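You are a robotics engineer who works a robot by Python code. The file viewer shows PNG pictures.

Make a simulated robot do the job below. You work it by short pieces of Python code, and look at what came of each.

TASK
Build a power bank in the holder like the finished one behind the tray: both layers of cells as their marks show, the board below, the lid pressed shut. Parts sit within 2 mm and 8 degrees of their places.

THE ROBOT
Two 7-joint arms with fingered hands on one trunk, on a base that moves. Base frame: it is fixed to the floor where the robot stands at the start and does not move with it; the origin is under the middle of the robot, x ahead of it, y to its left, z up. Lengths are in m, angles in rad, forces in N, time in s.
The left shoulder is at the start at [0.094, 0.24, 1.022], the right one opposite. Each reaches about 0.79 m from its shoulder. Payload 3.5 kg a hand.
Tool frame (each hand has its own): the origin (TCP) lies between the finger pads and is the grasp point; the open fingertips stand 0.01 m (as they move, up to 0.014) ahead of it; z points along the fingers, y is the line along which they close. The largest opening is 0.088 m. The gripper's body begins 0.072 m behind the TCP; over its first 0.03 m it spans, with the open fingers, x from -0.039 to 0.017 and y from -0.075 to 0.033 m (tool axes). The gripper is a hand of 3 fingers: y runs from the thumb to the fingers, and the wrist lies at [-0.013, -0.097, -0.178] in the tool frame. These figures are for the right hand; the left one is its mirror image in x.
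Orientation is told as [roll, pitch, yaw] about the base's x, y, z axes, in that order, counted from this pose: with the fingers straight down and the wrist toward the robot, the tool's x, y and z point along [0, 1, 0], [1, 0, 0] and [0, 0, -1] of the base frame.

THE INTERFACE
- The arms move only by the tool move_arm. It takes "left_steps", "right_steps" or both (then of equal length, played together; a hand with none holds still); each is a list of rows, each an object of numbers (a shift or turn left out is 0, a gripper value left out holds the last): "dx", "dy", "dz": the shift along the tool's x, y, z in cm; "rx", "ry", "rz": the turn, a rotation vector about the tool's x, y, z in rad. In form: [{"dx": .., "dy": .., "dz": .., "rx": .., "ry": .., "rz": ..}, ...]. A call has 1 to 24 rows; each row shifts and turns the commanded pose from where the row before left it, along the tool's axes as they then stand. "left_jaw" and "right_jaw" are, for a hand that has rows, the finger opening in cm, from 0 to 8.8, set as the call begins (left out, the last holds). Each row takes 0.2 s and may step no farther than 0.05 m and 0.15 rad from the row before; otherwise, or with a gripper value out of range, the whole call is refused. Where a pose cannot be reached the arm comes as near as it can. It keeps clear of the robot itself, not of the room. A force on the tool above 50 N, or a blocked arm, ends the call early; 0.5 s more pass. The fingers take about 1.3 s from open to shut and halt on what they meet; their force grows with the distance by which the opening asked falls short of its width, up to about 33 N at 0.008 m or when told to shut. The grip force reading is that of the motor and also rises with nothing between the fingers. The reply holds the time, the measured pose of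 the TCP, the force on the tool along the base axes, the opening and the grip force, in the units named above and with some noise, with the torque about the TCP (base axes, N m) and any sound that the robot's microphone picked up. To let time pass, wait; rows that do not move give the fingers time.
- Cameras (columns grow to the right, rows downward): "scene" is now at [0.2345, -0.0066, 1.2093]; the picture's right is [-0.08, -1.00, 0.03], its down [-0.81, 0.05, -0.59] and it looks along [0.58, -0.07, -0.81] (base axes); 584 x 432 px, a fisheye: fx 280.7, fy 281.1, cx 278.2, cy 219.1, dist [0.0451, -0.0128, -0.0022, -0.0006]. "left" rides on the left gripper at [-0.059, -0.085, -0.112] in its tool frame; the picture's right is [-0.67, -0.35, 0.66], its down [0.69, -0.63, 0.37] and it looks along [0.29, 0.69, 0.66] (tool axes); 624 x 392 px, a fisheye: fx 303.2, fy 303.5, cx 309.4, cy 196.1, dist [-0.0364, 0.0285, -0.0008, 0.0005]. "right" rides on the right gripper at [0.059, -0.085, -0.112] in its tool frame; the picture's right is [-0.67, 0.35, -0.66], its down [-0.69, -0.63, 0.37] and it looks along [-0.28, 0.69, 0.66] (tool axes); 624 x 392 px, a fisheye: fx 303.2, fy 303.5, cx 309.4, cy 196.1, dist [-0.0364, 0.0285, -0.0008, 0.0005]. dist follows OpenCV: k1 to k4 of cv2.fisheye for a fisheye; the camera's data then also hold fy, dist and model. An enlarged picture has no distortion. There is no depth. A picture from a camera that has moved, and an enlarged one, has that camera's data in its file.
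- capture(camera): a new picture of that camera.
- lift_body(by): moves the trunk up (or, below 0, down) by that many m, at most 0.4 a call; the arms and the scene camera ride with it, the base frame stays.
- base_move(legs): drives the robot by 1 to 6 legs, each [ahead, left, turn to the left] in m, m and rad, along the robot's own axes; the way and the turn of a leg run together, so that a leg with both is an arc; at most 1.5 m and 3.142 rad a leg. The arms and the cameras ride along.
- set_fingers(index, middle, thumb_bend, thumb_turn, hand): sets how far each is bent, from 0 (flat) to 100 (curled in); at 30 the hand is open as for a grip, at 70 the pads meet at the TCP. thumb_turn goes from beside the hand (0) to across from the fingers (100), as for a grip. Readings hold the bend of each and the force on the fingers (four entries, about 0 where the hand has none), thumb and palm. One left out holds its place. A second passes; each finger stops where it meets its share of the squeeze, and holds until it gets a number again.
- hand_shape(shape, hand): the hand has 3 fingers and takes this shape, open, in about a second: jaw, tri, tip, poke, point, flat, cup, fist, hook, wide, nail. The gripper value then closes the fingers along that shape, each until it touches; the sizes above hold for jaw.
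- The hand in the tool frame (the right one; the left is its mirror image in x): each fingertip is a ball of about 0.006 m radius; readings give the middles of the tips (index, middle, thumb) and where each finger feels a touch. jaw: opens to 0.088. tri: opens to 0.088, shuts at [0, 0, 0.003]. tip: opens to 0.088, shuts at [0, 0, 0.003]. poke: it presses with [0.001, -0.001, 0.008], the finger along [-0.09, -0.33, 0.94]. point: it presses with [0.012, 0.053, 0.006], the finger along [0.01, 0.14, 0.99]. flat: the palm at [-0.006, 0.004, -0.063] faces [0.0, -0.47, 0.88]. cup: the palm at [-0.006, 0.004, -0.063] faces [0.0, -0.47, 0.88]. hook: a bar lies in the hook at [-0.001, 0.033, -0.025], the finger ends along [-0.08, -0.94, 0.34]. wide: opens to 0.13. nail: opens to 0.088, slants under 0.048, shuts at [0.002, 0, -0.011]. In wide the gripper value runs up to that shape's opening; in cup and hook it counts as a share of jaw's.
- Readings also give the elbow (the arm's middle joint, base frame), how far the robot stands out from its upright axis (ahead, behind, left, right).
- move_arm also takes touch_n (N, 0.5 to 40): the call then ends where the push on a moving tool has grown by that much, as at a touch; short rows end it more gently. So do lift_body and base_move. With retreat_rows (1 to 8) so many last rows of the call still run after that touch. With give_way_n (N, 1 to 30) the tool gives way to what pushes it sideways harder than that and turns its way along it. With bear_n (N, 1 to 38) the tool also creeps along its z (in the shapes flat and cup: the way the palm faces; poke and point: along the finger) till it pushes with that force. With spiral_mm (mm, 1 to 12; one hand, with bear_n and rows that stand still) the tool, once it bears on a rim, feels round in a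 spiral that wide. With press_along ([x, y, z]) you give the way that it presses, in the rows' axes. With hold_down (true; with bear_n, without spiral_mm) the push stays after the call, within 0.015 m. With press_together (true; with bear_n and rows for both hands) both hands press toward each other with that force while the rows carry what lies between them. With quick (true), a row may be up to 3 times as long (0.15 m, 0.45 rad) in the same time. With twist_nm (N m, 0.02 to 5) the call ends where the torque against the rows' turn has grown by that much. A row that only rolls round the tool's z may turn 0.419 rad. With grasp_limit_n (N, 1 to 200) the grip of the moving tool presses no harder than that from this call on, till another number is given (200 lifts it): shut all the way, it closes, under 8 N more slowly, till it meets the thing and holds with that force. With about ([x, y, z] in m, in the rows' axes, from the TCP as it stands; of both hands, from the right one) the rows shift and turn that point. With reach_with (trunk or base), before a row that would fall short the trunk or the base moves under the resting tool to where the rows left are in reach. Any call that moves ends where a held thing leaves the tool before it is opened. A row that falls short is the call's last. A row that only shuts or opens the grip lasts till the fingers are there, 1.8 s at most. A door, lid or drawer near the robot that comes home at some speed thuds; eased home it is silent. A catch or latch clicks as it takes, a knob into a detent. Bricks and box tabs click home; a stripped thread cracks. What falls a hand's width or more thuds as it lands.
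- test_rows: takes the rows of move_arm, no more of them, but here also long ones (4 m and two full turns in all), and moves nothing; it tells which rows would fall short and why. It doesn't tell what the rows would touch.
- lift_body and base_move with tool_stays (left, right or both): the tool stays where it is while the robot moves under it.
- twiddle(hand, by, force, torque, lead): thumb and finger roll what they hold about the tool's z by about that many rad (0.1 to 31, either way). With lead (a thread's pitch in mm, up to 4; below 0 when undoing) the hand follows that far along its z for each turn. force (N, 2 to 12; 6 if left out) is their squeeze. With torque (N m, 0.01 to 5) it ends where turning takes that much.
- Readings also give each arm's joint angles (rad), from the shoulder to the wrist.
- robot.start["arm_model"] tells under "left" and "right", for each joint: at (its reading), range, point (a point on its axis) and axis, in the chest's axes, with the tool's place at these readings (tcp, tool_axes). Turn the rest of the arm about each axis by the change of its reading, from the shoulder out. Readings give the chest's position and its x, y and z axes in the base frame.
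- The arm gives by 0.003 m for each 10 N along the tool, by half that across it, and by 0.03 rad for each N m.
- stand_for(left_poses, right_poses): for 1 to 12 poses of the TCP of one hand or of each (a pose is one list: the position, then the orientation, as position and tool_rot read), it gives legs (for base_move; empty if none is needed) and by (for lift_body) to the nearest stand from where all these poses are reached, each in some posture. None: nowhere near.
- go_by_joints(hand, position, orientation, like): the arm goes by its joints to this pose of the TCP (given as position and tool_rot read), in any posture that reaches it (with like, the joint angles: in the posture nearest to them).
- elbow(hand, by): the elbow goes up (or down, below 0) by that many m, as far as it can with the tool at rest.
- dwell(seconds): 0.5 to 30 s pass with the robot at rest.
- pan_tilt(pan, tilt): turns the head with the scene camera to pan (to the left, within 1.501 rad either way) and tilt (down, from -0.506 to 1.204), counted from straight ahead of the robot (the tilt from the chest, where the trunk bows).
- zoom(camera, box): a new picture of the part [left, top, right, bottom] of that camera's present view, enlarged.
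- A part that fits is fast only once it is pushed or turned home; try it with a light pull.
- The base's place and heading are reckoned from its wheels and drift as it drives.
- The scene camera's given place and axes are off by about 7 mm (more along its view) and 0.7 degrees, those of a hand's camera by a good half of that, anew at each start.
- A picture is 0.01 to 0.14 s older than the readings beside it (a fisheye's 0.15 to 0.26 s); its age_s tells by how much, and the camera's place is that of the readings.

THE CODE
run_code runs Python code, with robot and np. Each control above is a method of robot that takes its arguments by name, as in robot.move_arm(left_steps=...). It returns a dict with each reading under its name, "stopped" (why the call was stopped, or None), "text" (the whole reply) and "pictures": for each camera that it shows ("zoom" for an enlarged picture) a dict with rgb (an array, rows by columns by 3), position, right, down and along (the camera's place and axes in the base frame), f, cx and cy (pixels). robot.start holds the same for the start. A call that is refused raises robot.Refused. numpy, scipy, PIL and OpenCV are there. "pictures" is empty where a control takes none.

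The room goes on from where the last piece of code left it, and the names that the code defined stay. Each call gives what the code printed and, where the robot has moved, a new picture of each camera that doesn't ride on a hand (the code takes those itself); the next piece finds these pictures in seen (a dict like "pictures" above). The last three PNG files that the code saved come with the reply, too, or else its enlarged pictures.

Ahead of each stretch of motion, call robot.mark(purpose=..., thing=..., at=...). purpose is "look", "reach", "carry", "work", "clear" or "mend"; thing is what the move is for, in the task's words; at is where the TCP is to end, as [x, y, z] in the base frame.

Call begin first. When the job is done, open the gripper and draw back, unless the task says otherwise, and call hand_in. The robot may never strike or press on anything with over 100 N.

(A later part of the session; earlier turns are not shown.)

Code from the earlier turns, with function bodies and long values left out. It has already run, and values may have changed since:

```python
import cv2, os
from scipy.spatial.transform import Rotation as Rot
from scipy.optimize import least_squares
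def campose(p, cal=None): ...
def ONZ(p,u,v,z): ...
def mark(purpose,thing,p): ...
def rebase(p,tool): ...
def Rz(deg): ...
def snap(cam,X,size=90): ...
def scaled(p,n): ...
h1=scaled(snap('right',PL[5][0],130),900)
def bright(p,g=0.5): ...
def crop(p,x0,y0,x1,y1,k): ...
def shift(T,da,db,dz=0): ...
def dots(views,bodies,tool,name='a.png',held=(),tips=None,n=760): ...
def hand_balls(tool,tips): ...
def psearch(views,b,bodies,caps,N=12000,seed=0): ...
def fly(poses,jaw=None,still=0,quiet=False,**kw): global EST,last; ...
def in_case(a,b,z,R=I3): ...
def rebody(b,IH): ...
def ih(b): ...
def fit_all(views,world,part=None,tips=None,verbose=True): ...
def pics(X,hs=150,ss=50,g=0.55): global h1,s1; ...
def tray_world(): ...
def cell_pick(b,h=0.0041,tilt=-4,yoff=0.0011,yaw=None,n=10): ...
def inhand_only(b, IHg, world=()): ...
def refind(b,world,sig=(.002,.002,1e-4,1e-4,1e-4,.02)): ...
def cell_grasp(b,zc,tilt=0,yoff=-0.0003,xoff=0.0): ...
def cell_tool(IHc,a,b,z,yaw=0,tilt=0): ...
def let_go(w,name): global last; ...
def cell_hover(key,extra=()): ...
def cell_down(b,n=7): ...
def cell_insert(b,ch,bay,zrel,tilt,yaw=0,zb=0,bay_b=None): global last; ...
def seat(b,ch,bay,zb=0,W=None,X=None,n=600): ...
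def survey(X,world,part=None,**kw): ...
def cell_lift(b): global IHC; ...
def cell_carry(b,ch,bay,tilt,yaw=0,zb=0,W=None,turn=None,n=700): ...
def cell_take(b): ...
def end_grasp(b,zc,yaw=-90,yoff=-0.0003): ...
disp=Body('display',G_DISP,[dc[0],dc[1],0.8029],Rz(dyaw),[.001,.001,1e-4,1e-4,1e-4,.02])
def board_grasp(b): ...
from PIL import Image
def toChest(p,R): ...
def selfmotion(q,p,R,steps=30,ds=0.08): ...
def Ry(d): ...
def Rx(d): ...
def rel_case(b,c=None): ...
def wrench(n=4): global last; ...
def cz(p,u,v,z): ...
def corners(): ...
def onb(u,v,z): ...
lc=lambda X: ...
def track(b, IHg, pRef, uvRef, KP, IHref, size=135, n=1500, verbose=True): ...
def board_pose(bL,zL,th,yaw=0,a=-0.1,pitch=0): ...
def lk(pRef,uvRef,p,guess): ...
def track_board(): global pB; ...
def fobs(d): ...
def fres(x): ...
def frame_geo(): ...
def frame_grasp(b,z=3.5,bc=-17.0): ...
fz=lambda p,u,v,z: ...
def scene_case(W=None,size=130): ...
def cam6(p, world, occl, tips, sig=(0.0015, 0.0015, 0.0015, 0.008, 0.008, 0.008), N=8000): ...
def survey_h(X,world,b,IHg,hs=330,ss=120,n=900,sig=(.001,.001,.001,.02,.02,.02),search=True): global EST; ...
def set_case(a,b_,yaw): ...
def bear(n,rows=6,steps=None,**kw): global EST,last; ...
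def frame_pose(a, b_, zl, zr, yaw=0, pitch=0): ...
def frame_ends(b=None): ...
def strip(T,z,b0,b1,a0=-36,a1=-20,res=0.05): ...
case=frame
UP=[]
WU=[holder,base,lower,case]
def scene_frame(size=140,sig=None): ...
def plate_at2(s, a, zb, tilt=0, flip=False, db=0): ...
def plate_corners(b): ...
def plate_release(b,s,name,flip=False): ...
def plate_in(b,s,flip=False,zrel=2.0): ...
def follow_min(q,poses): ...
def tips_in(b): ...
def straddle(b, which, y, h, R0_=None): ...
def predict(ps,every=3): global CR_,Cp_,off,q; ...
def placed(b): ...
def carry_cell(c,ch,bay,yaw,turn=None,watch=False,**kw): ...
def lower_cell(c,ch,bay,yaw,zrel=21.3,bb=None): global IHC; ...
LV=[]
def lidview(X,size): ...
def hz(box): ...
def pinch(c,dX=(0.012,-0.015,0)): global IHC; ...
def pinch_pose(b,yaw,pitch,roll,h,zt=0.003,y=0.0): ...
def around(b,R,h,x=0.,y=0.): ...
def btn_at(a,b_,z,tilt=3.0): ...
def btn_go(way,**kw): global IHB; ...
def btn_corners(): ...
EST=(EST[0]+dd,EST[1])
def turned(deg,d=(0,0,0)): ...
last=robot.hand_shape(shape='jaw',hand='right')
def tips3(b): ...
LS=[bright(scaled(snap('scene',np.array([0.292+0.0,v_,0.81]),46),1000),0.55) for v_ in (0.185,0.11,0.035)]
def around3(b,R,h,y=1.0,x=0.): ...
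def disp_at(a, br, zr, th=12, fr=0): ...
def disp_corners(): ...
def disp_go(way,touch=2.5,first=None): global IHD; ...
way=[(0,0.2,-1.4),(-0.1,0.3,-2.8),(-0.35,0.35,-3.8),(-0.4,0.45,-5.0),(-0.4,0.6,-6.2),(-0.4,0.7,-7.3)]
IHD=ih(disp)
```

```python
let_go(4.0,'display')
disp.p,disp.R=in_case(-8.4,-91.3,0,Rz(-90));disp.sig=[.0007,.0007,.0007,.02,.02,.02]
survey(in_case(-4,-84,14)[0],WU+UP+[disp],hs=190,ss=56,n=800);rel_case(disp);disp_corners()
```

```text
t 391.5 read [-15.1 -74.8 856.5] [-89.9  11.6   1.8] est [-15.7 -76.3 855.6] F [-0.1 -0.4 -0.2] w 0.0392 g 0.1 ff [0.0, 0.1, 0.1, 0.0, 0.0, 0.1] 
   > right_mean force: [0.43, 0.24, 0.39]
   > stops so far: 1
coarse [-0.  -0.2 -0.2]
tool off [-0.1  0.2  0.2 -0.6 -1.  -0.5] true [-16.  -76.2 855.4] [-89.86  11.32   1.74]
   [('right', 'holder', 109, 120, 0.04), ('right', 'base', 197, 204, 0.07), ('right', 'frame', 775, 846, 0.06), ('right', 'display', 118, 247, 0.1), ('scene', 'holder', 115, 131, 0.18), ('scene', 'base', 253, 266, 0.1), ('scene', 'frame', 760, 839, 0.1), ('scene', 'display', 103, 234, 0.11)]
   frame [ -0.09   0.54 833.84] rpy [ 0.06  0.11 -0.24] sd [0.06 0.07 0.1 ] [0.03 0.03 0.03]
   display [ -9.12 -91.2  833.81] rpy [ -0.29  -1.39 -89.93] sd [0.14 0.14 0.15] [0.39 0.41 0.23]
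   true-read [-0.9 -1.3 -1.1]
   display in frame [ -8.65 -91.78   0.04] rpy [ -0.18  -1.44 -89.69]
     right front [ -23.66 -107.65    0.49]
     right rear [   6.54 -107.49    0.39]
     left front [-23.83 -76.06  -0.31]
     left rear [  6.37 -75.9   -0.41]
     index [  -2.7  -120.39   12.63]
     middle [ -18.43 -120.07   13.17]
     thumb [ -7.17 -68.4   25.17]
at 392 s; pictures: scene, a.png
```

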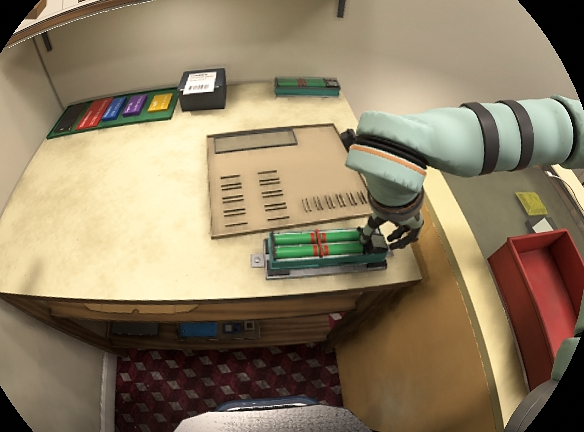

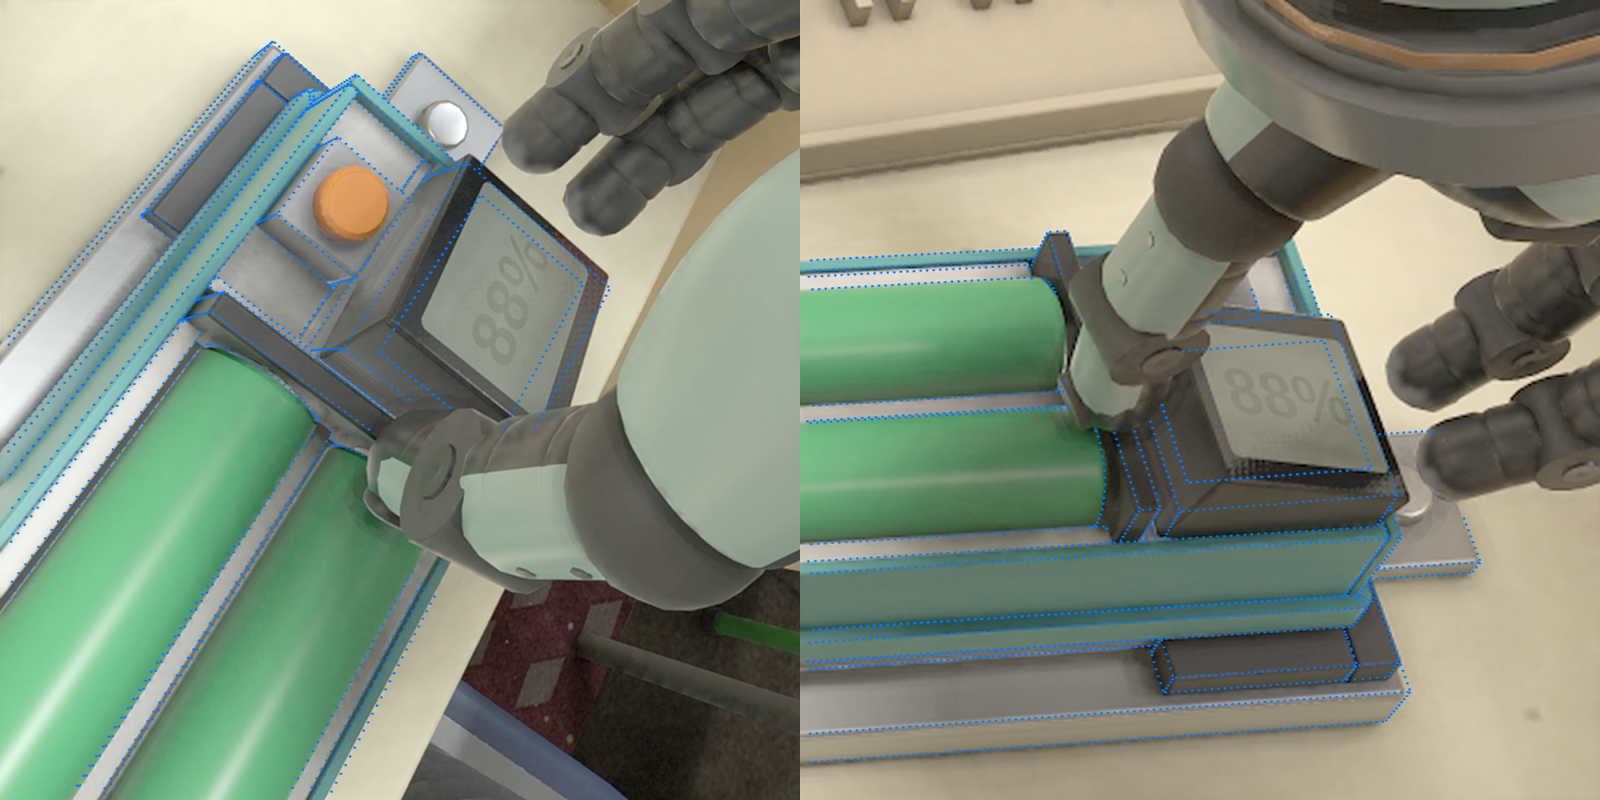

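```python
rebody(disp,IHD);disp.sig=[.001,.001,.0015,.03,.04,.03]
survey(in_case(-4,-84,14)[0],WU+UP,disp,hs=150,ss=40,n=900,IHg=ih(disp));rel_case(disp);disp_corners()
a=bright(scaled(snap('scene',in_case(-20,-77,9)[0],14),900),0.5);b=bright(scaled(rebase(snap('right',in_case(5,-76,9)[0],50),EST),900),0.5)
Image.fromarray(np.concatenate([b['rgb'],a['rgb']],1)).save('b.png')
```

```text
coarse [ 0.1 -0.   0.2]
tool off [-0.   0.1  0.1  1.1  0.6 -0.7] true [-16.  -76.1 855.7] [-89.91  11.39   1.71]
   [('right', 'holder', 101, 101, 0.06), ('right', 'base', 94, 99, 0.04), ('right', 'frame', 576, 641, 0.07), ('scene', 'holder', 109, 131, 0.15), ('scene', 'base', 252, 265, 0.1), ('scene', 'frame', 783, 849, 0.11)]
   frame [ -0.11   0.59 833.92] rpy [ 0.05  0.1  -0.26] sd [0.07 0.07 0.1 ] [0.03 0.03 0.04]
   scores [1.96, 1.96, 1.96] 1.98
   display [ -9.21 -89.17 837.63] rpy [ -0.68  16.97 -90.23] in hand [-1.99 -2.22 18.83]
   true-read [-0.9 -1.2 -0.8]
   display in frame [ -8.7  -89.8    3.78] rpy [ -0.57  16.91 -89.93]
     right front [ -23.78 -104.98   -0.68]
     right rear [   6.42 -104.86   -0.96]
     left front [-23.82 -74.75   8.52]
     left rear [  6.38 -74.62   8.23]
     index [  -2.63 -120.34   12.8 ]
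     middle [ -18.35 -120.01   13.35]
     thumb [ -7.07 -68.36  25.4 ]
at 392 s; pictures: a.png, b.png
```

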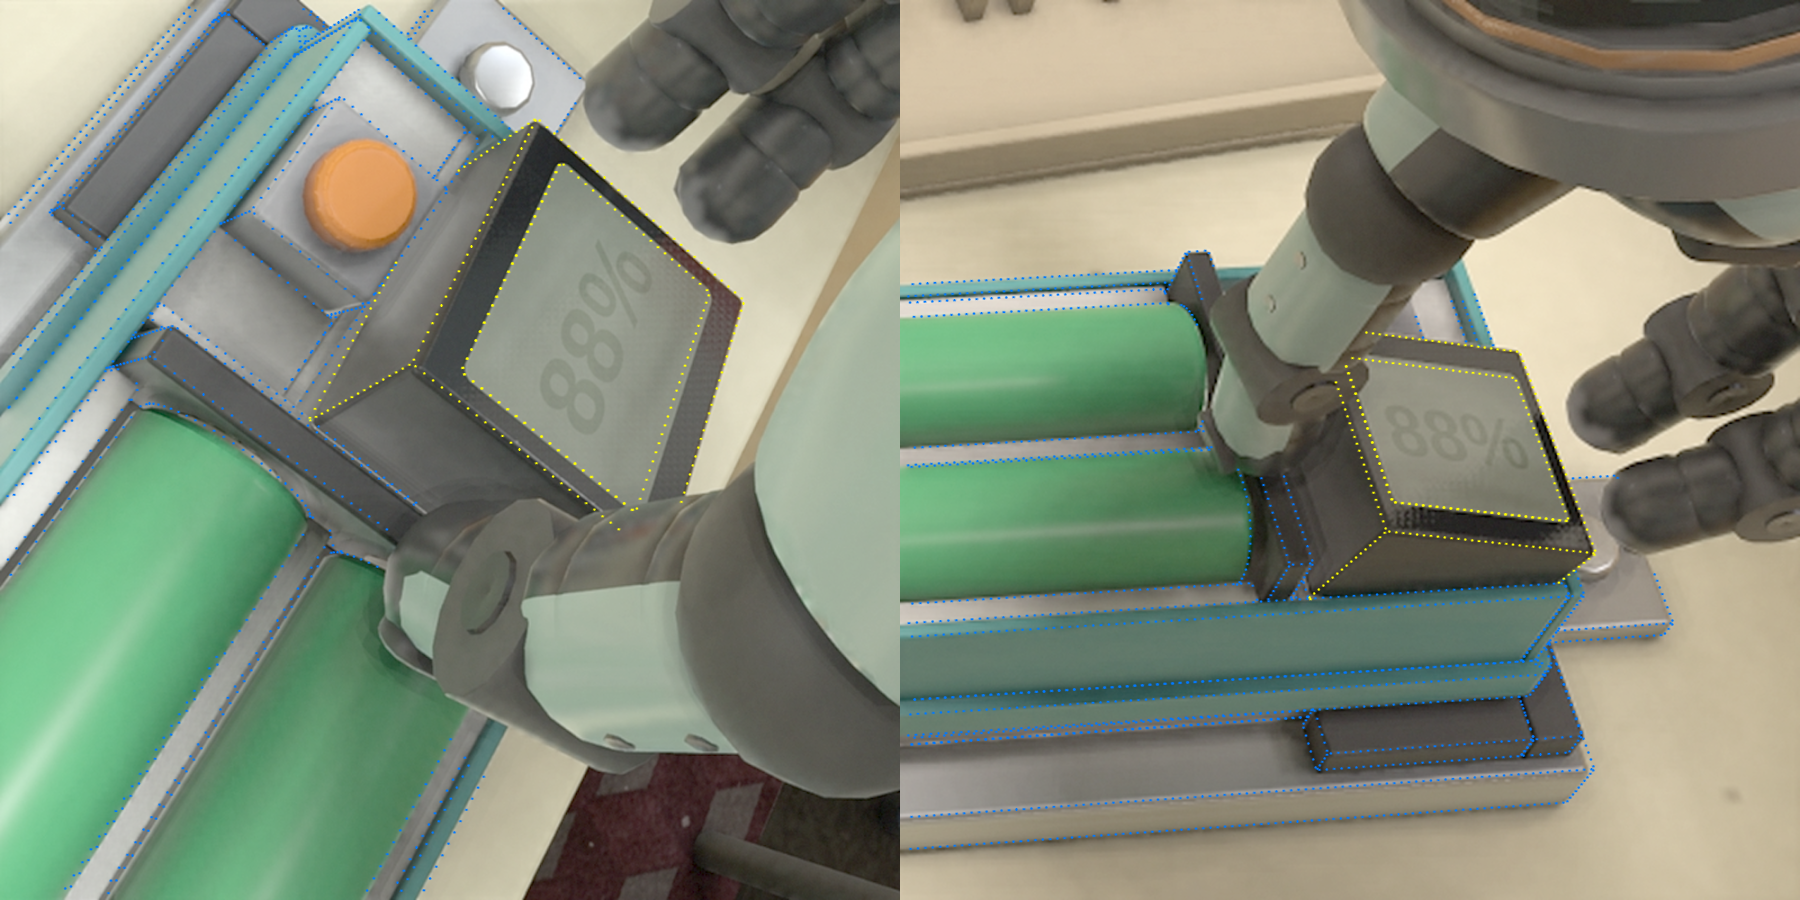

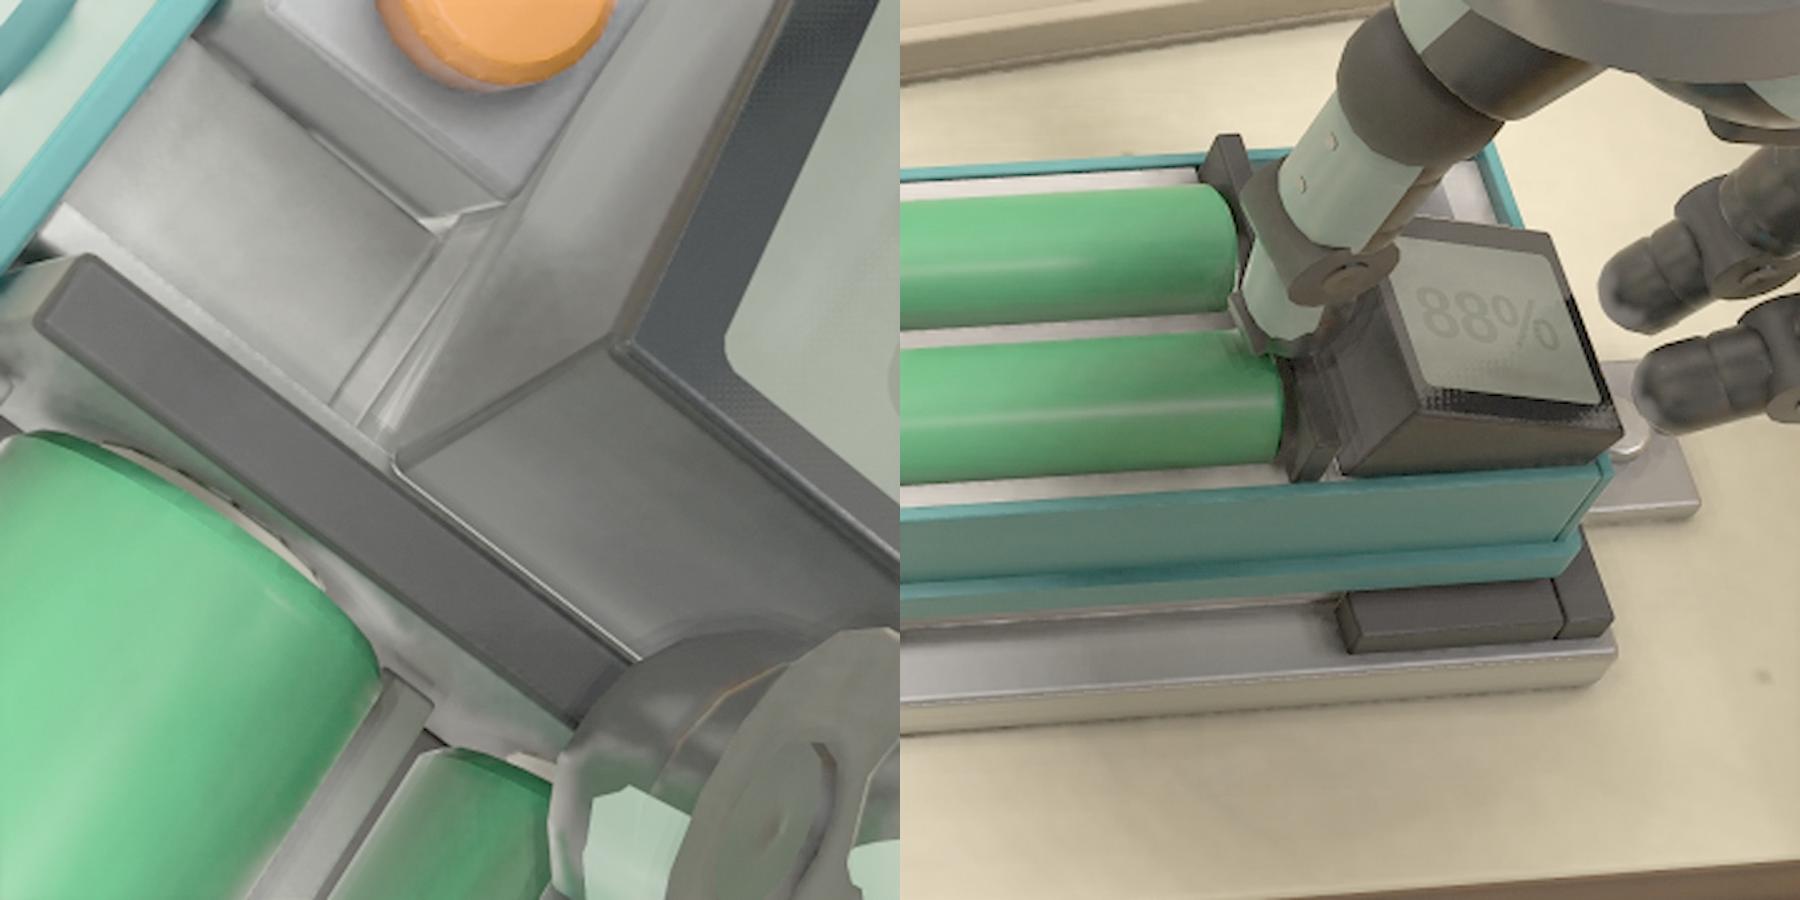

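```python
th=np.array(last['right_fingertips'][2]);th0=case.R.T@(EST[0]+EST[1]@th-case.p)*1e3;print(th0)
def thumb_at(a,b_,z): return in_case(a,b_,z)[0]-EST[1]@th,EST[1]
mark('mend','display',thumb_at(-8,-81,24)[0])
way=[(-7.2,-68.6,29.5),(-7.5,-71.5,33.5),(-8,-77.5,34.5),(-8.3,-82.0,33.6),(-8.4,-82.4,32.6)]
fly([thumb_at(*w) for w in way],still=2)
survey(in_case(-4,-84,14)[0],WU+UP,disp,hs=190,ss=56,n=800,IHg=ih(disp));rel_case(disp);disp_corners()
```

```text
[ -7.0745 -68.3635  25.3987]
t 393.0 read [-15.3 -88.5 864.4] [-89.9  11.6   1.8] est [-17.1 -90.1 862.9] F [-0.9  0.3 -0.2] w 0.0392 g 0.0 ff [0.0, 0.0, 0.1, 0.0, 0.0, 0.0] 
   > right_mean force: [-0.16, 0.07, -0.07]
   > stops so far: 1
coarse [0.2 0.2 0.8]
tool off [-0.1 -0.  -0.1 -1.3 -1.6  0.3] true [-16.5 -89.8 863.8] [-89.88  11.31   1.8 ]
   [('right', 'holder', 115, 121, 0.07), ('right', 'base', 237, 242, 0.09), ('right', 'frame', 877, 973, 0.07), ('scene', 'holder', 110, 131, 0.14), ('scene', 'base', 265, 278, 0.08), ('scene', 'frame', 819, 856, 0.09)]
   frame [ -0.1    0.54 833.92] rpy [ 0.05  0.09 -0.25] sd [0.06 0.06 0.09] [0.03 0.03 0.03]
   scores [2.03, 2.03, 2.03] 2.05
   display [ -9.35 -89.24 837.74] rpy [ -0.81  17.04 -89.99] in hand [ -1.93 -14.04  29.31]
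   true-read [-1.2 -1.2 -0.6]
   display in frame [ -8.86 -89.81   3.89] rpy [ -0.71  16.99 -89.71]
     right front [ -23.88 -105.06   -0.55]
     right rear [   6.32 -104.79   -0.91]
     left front [-24.03 -74.84   8.69]
     left rear [  6.16 -74.57   8.33]
     index [  -3.3  -133.97   20.93]
     middle [ -19.02 -133.65   21.46]
     thumb [ -7.77 -81.98  33.45]
at 393 s; pictures: scene, a.png
```

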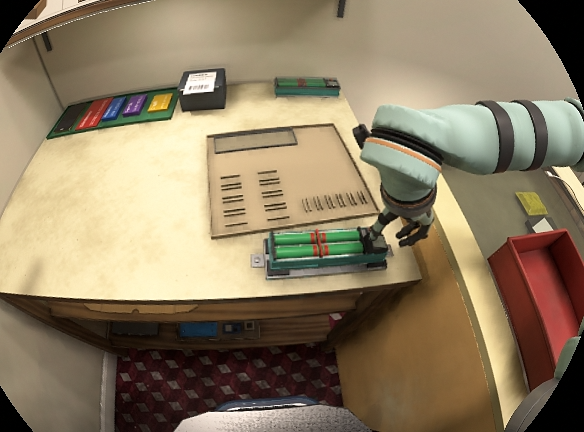

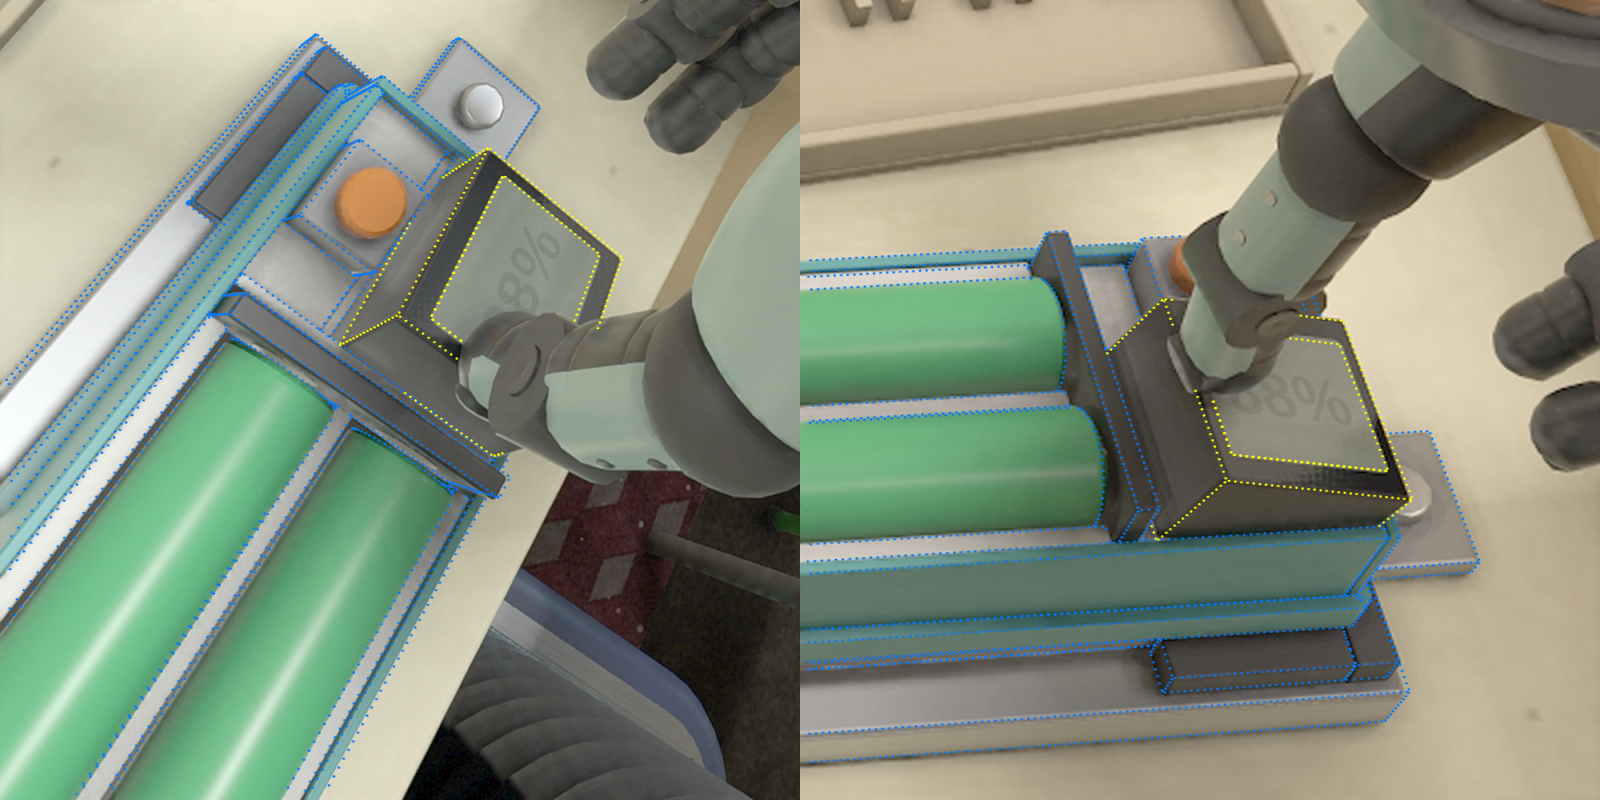

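```python
th=np.array(last['right_fingertips'][2])
way=[(-8.2,-82.0,31.6),(-8.3,-82.4,30.4),(-8.3,-82.9,29.3),(-8.3,-83.0,28.2),(-8.3,-82.6,27.0),(-8.3,-82.0,25.6)]
fly([thumb_at(*w) for w in way],touch_n=6,still=2)
cands=[]
def find_disp():
    global EST
    best=None
    V=pics(in_case(-4,-84,14)[0],190,56,0.55);EST=h1['tool'];EST=fit_all(V,WU+UP,None);caps=hand_balls(EST,last['right_fingertips'])
    for t_,br in((17,-105),(12,-106),(6,-106.8),(0,-107.3)):
        disp.p,disp.R=disp_at(-8.6,br,0,t_);disp.sig=[.0007,.0007,.0007,.02,.04,.02]
        x,s=psearch(V,disp,WU+UP+[disp],caps,4000);print(t_,round(float(s),2))
        if best is None or s>best[0]: best=(s,disp.p+x[:3],Rot.from_rotvec(x[3:]).as_matrix()@disp.R)
    disp.p,disp.R=best[1:];dots(V,WU+UP+[disp],EST,'a.png',held=[disp],n=800);rel_case(disp);disp_corners()
find_disp()
```

```text
t 394.8 read [-16.  -90.7 855.4] [-89.9  11.6   1.8] est [-17.  -89.8 855.9] F [-0.  -0.7 -0.1] w 0.0393 g 0.1 ff [0.0, 0.1, 0.0, 0.0, 0.0, 0.1] 
   > right_mean force: [-0.34, -0.11, 0.3]
   > stops so far: 1
coarse [ 0.1 -0.2 -0.6]
tool off [-0.   0.   0.  -0.6  0.3 -0.1] true [-17.  -91.1 854.6] [-89.88  11.28   1.78]
   [('right', 'holder', 106, 121, 0.04), ('right', 'base', 228, 234, 0.08), ('right', 'frame', 923, 1071, 0.07), ('scene', 'holder', 108, 131, 0.14), ('scene', 'base', 264, 282, 0.08), ('scene', 'frame', 838, 998, 0.11)]
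   frame [ -0.1    0.51 833.93] rpy [ 0.06  0.08 -0.24] sd [0.06 0.06 0.09] [0.03 0.03 0.03]
17 1.03
12 1.16
6 1.55
0 1.97
   display in frame [ -9.01 -91.69  -0.87] rpy [ -0.73  -1.32 -89.95]
     right front [ -24.09 -107.5    -0.32]
     right rear [   6.1  -107.48   -0.7 ]
     left front [-24.12 -75.91  -1.05]
     left rear [  6.07 -75.89  -1.43]
     index [  -3.83 -135.22   11.79]
     middle [ -19.55 -134.9    12.33]
     thumb [ -8.04 -83.76  22.86]
at 395 s; pictures: scene, a.png
```

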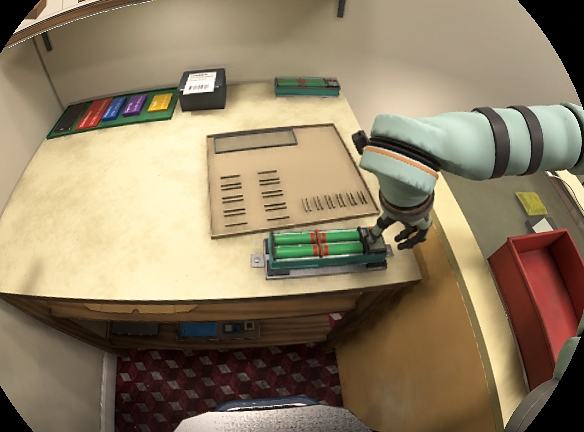

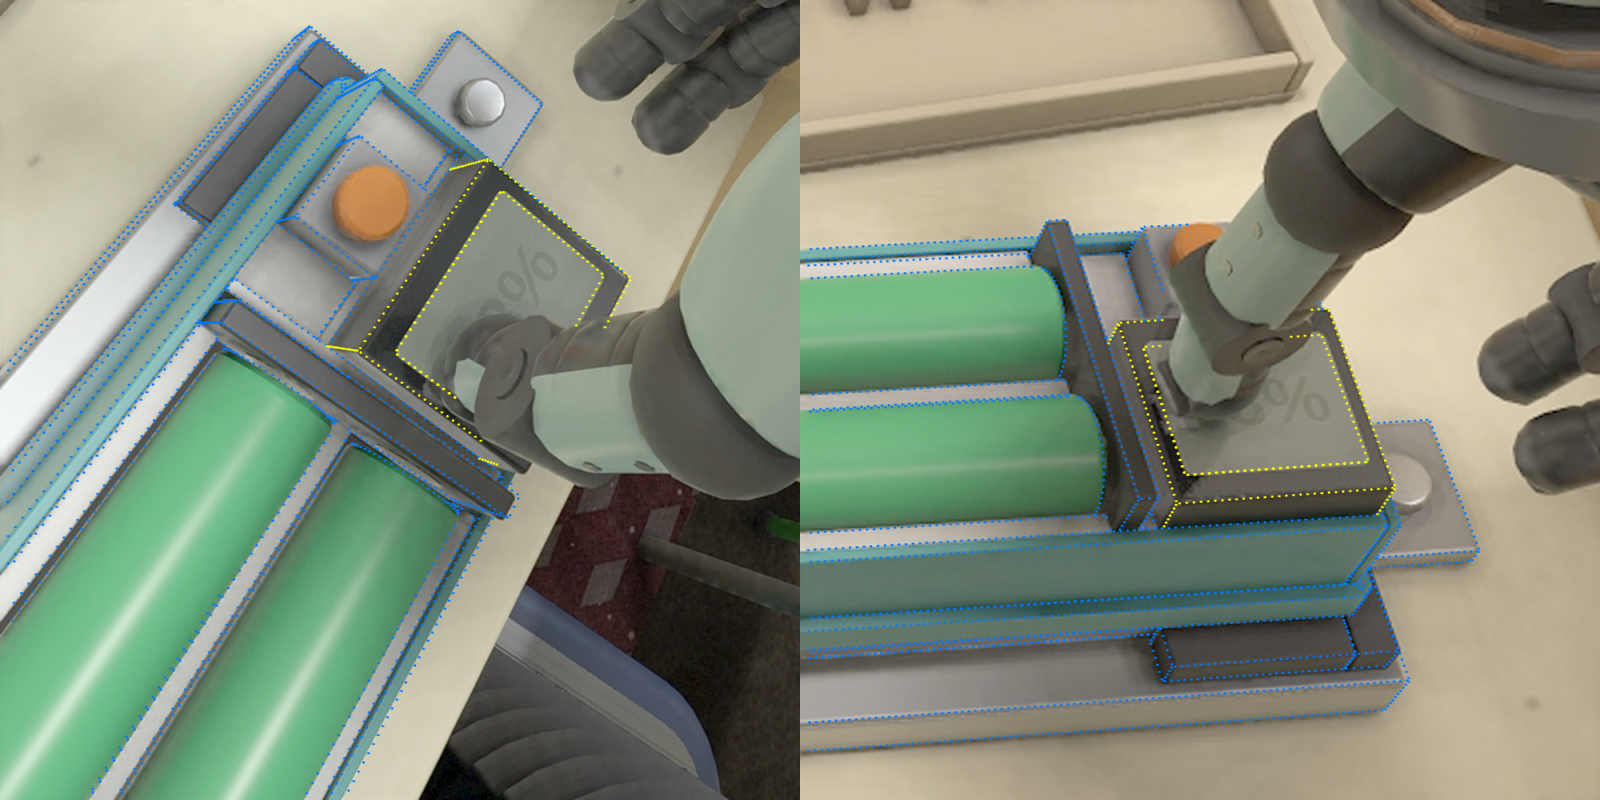

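```python
placed(disp)
print(len(LV),[x['rgb'].shape for x in LV])
Image.fromarray(np.concatenate([LS[0]['rgb'],LS[2]['rgb']],1)).save('a.png')
A=bright(scaled(LV[0],1000),0.6);B=bright(scaled(LV[3],1000),0.6)
Image.fromarray(np.concatenate([A['rgb'],B['rgb']],1)).save('b.png')
```

```text
6 [(624, 624, 3), (624, 624, 3), (624, 624, 3), (624, 624, 3), (624, 624, 3), (624, 624, 3)]
at 395 s; pictures: a.png, b.png
```

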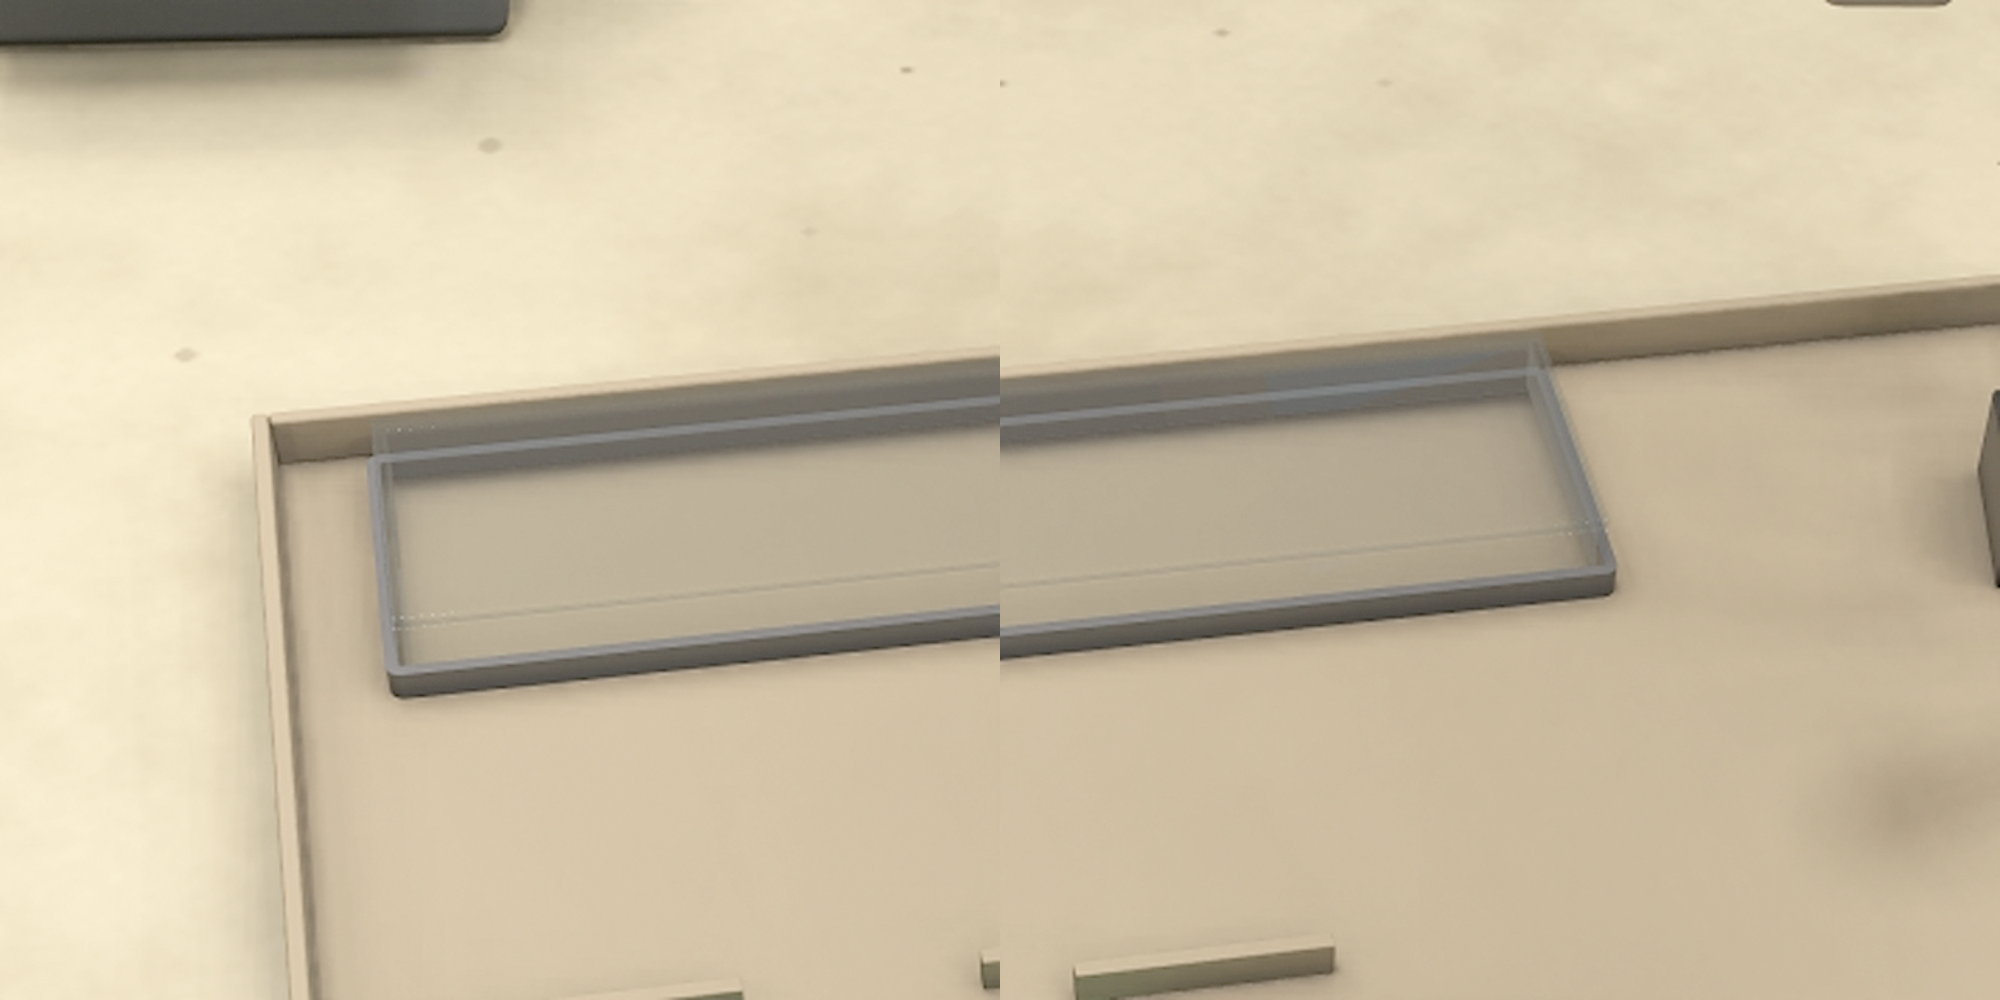

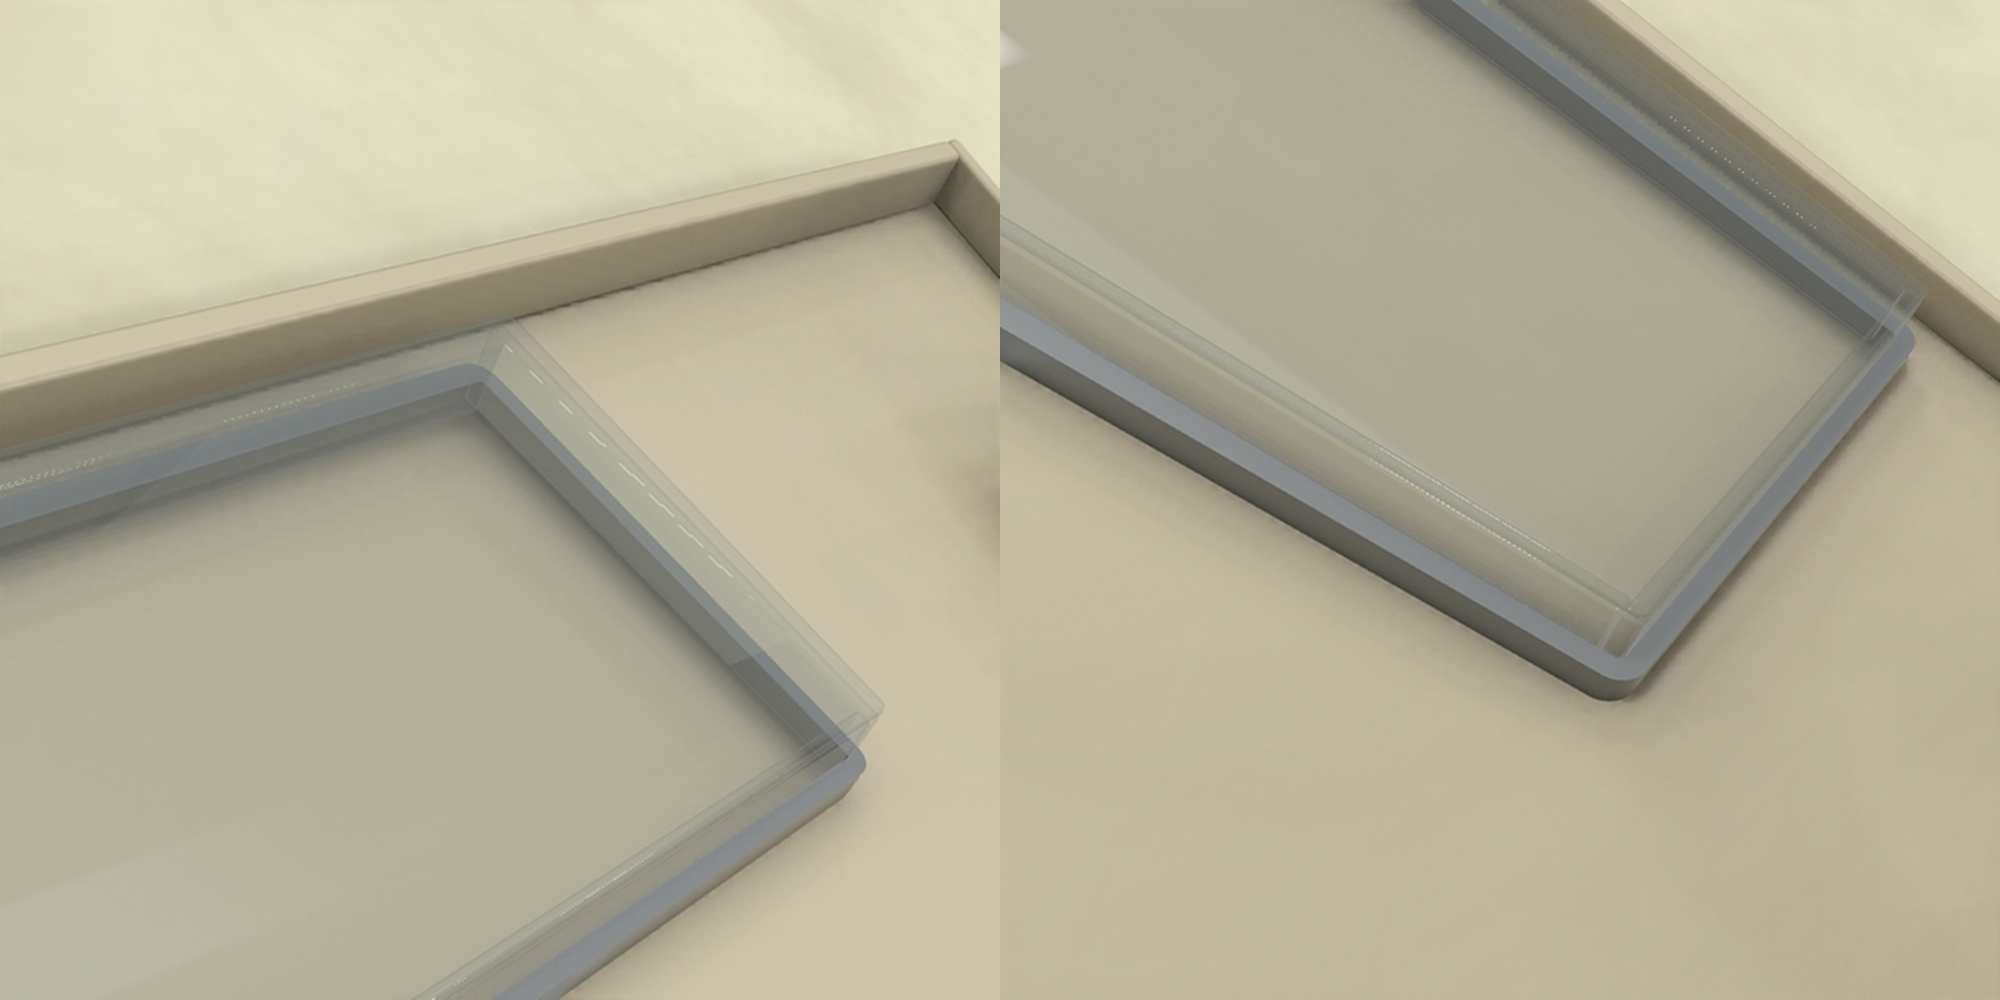

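```python
OBS=[(LS[0],{'nob':[(410,697),(990,633)],'not':[(400,674),(990,613)],'nit':[(402,665),(990,605)],'lot':[(369,470),(387,665)],'lit':[(379,467),(397,660)],'fit':[(385,462),(990,403)],'fot':[(385,455),(990,396)],'fib':[(395,484),(990,424)]}),
(LS[2],{'nob':[(5,659),(605,595)],'not':[(5,636),(605,574)],'nit':[(5,629),(600,566)],'rot':[(552,375),(615,560)],'fit':[(5,425),(530,375)],'fot':[(5,418),(530,368)],'fib':[(5,447),(520,394)]}),
(A,{'fot':[(0,500),(440,371)],'fit':[(0,528),(450,387)],'fib':[(440,417)],'rit':[(490,392),(835,752)],'rot':[(495,375),(850,738)],'not':[(565,995),(850,783)],'nit':[(528,1000),(835,772)],'nob':[(840,797)],'rgg':[(525,322),(880,702)],'fgg':[(0,458),(500,319)]}),
(B,{'nit':[(0,302),(600,648)],'not':[(0,335),(600,676)],'nob':[(0,367),(595,695)],'rot':[(645,668),(910,356)],'rit':[(630,650),(880,350)],'fit':[(425,0),(870,332)],'fot':[(460,0),(900,322)],'fib':[(410,5),(850,345)],'fgg':[(915,283)]})]
def lid_line(k,d):
    Ao,Ai,Bo,Bi,h,H=d;A_={'o':Ao,'i':Ai,'g':Ai+0.8}[k[1]];B2={'o':Bo,'i':Bi,'g':Bi+0.8}[k[1]];z={'b':0,'t':h,'g':H}[k[2]]
    return {'n':[(-A_,-B2,z),(-A_,B2,z)],'f':[(A_,-B2,z),(A_,B2,z)],'l':[(-A_,B2,z),(A_,B2,z)],'r':[(-A_,-B2,z),(A_,-B2,z)]}[k[0]]
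def lres(x):
    out=[]
    for i,(p,O_) in enumerate(OBS):
        o,R=campose(p);a=x[9+6*i:15+6*i];o2=o+a[:3]/1e3;R2=Rot.from_rotvec(a[3:]/1e3).as_matrix()@R
        out+=list(a/np.array([1,1,1,4,4,4] if i>1 else [.5,.5,.5,1,1,1]))
        for k,uvs in O_.items():
            X=(np.array(lid_line(k,x[3:9]))@Rz(x[2]).T+[x[0],x[1],802.9])/1e3
            mid=X.mean(0);n_=np.cross(X[0]-o2,X[1]-o2)@R2;n_/=np.hypot(n_[0],n_[1])
            for u_,v_ in uvs: out.append(n_@np.array([u_-p['cx'],v_-p['cy'],p['f']])/1.5)
    return np.array(out)
for p,_ in OBS: p.pop('adj',None)
s=least_squares(lres,np.r_[292,110,7,28.2,26.1,94.4,92.4,5,14,np.zeros(24)],loss='soft_l1');xl=s.x
print(xl[:9].round(2),xl[9:].reshape(4,6).round(1),np.abs(s.fun).max(),np.sqrt(np.diag(np.linalg.inv(s.jac.T@s.jac)))[:9].round(2))
```

```text
[294.53 112.12   7.12  28.37  26.16  94.87  92.83   4.31  12.46] [[-0.2 -0.  -0.1 -0.1  0.3  0.1]
 [ 0.1  0.  -0.  -0.2  0.2  0.3]
 [ 2.5  0.3 -0.1 -0.5  0.7 -7.5]
 [-0.6 -0.2  0.1  1.3 -0.6 -2.1]] 7.113261214376063 [0.81 0.55 0.12 0.11 0.1  0.56 0.57 0.16 0.33]
at 395 s; pictures: none, as the robot has not moved
```

```python
c1=crop(A,760,640,920,820,5);c2=crop(B,540,540,700,720,5);c3=crop(B,810,240,970,420,5);c4=crop(A,410,280,570,460,5)
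def contrast(im):
    x=im.astype(float);m=cv2.GaussianBlur(x,(0,0),40);return np.clip(128+(x-m)*3+ (m-128)*0.4,0,255).astype(np.uint8)
Image.fromarray(np.concatenate([np.concatenate([contrast(c_['rgb']) for c_ in r_],1) for r_ in ((c1,c2),(c4,c3))],0)).save('a.png')
def toL(X): return (np.array(X)*1e3-[xl[0],xl[1],802.9])@Rz(xl[2])
print('tray far wall',toL(ONZ(LS[0],290,463,0.8029)),toL(ONZ(LS[2],900,331,0.8029)),toL(ONZ(A,700,269,0.8029)),'top',toL(ONZ(A,700,222,0.811)))
Image.fromarray(bright(scaled(LV[5],1400),0.6)['rgb']).save('b.png')
```

```text
tray far wall [ 34.9958 108.0453   0.    ] [  34.1862 -162.8156    0.    ] [  32.6008 -142.9721    0.    ] top [  32.7868 -137.8978    8.1   ]
at 395 s; pictures: a.png, b.png
```

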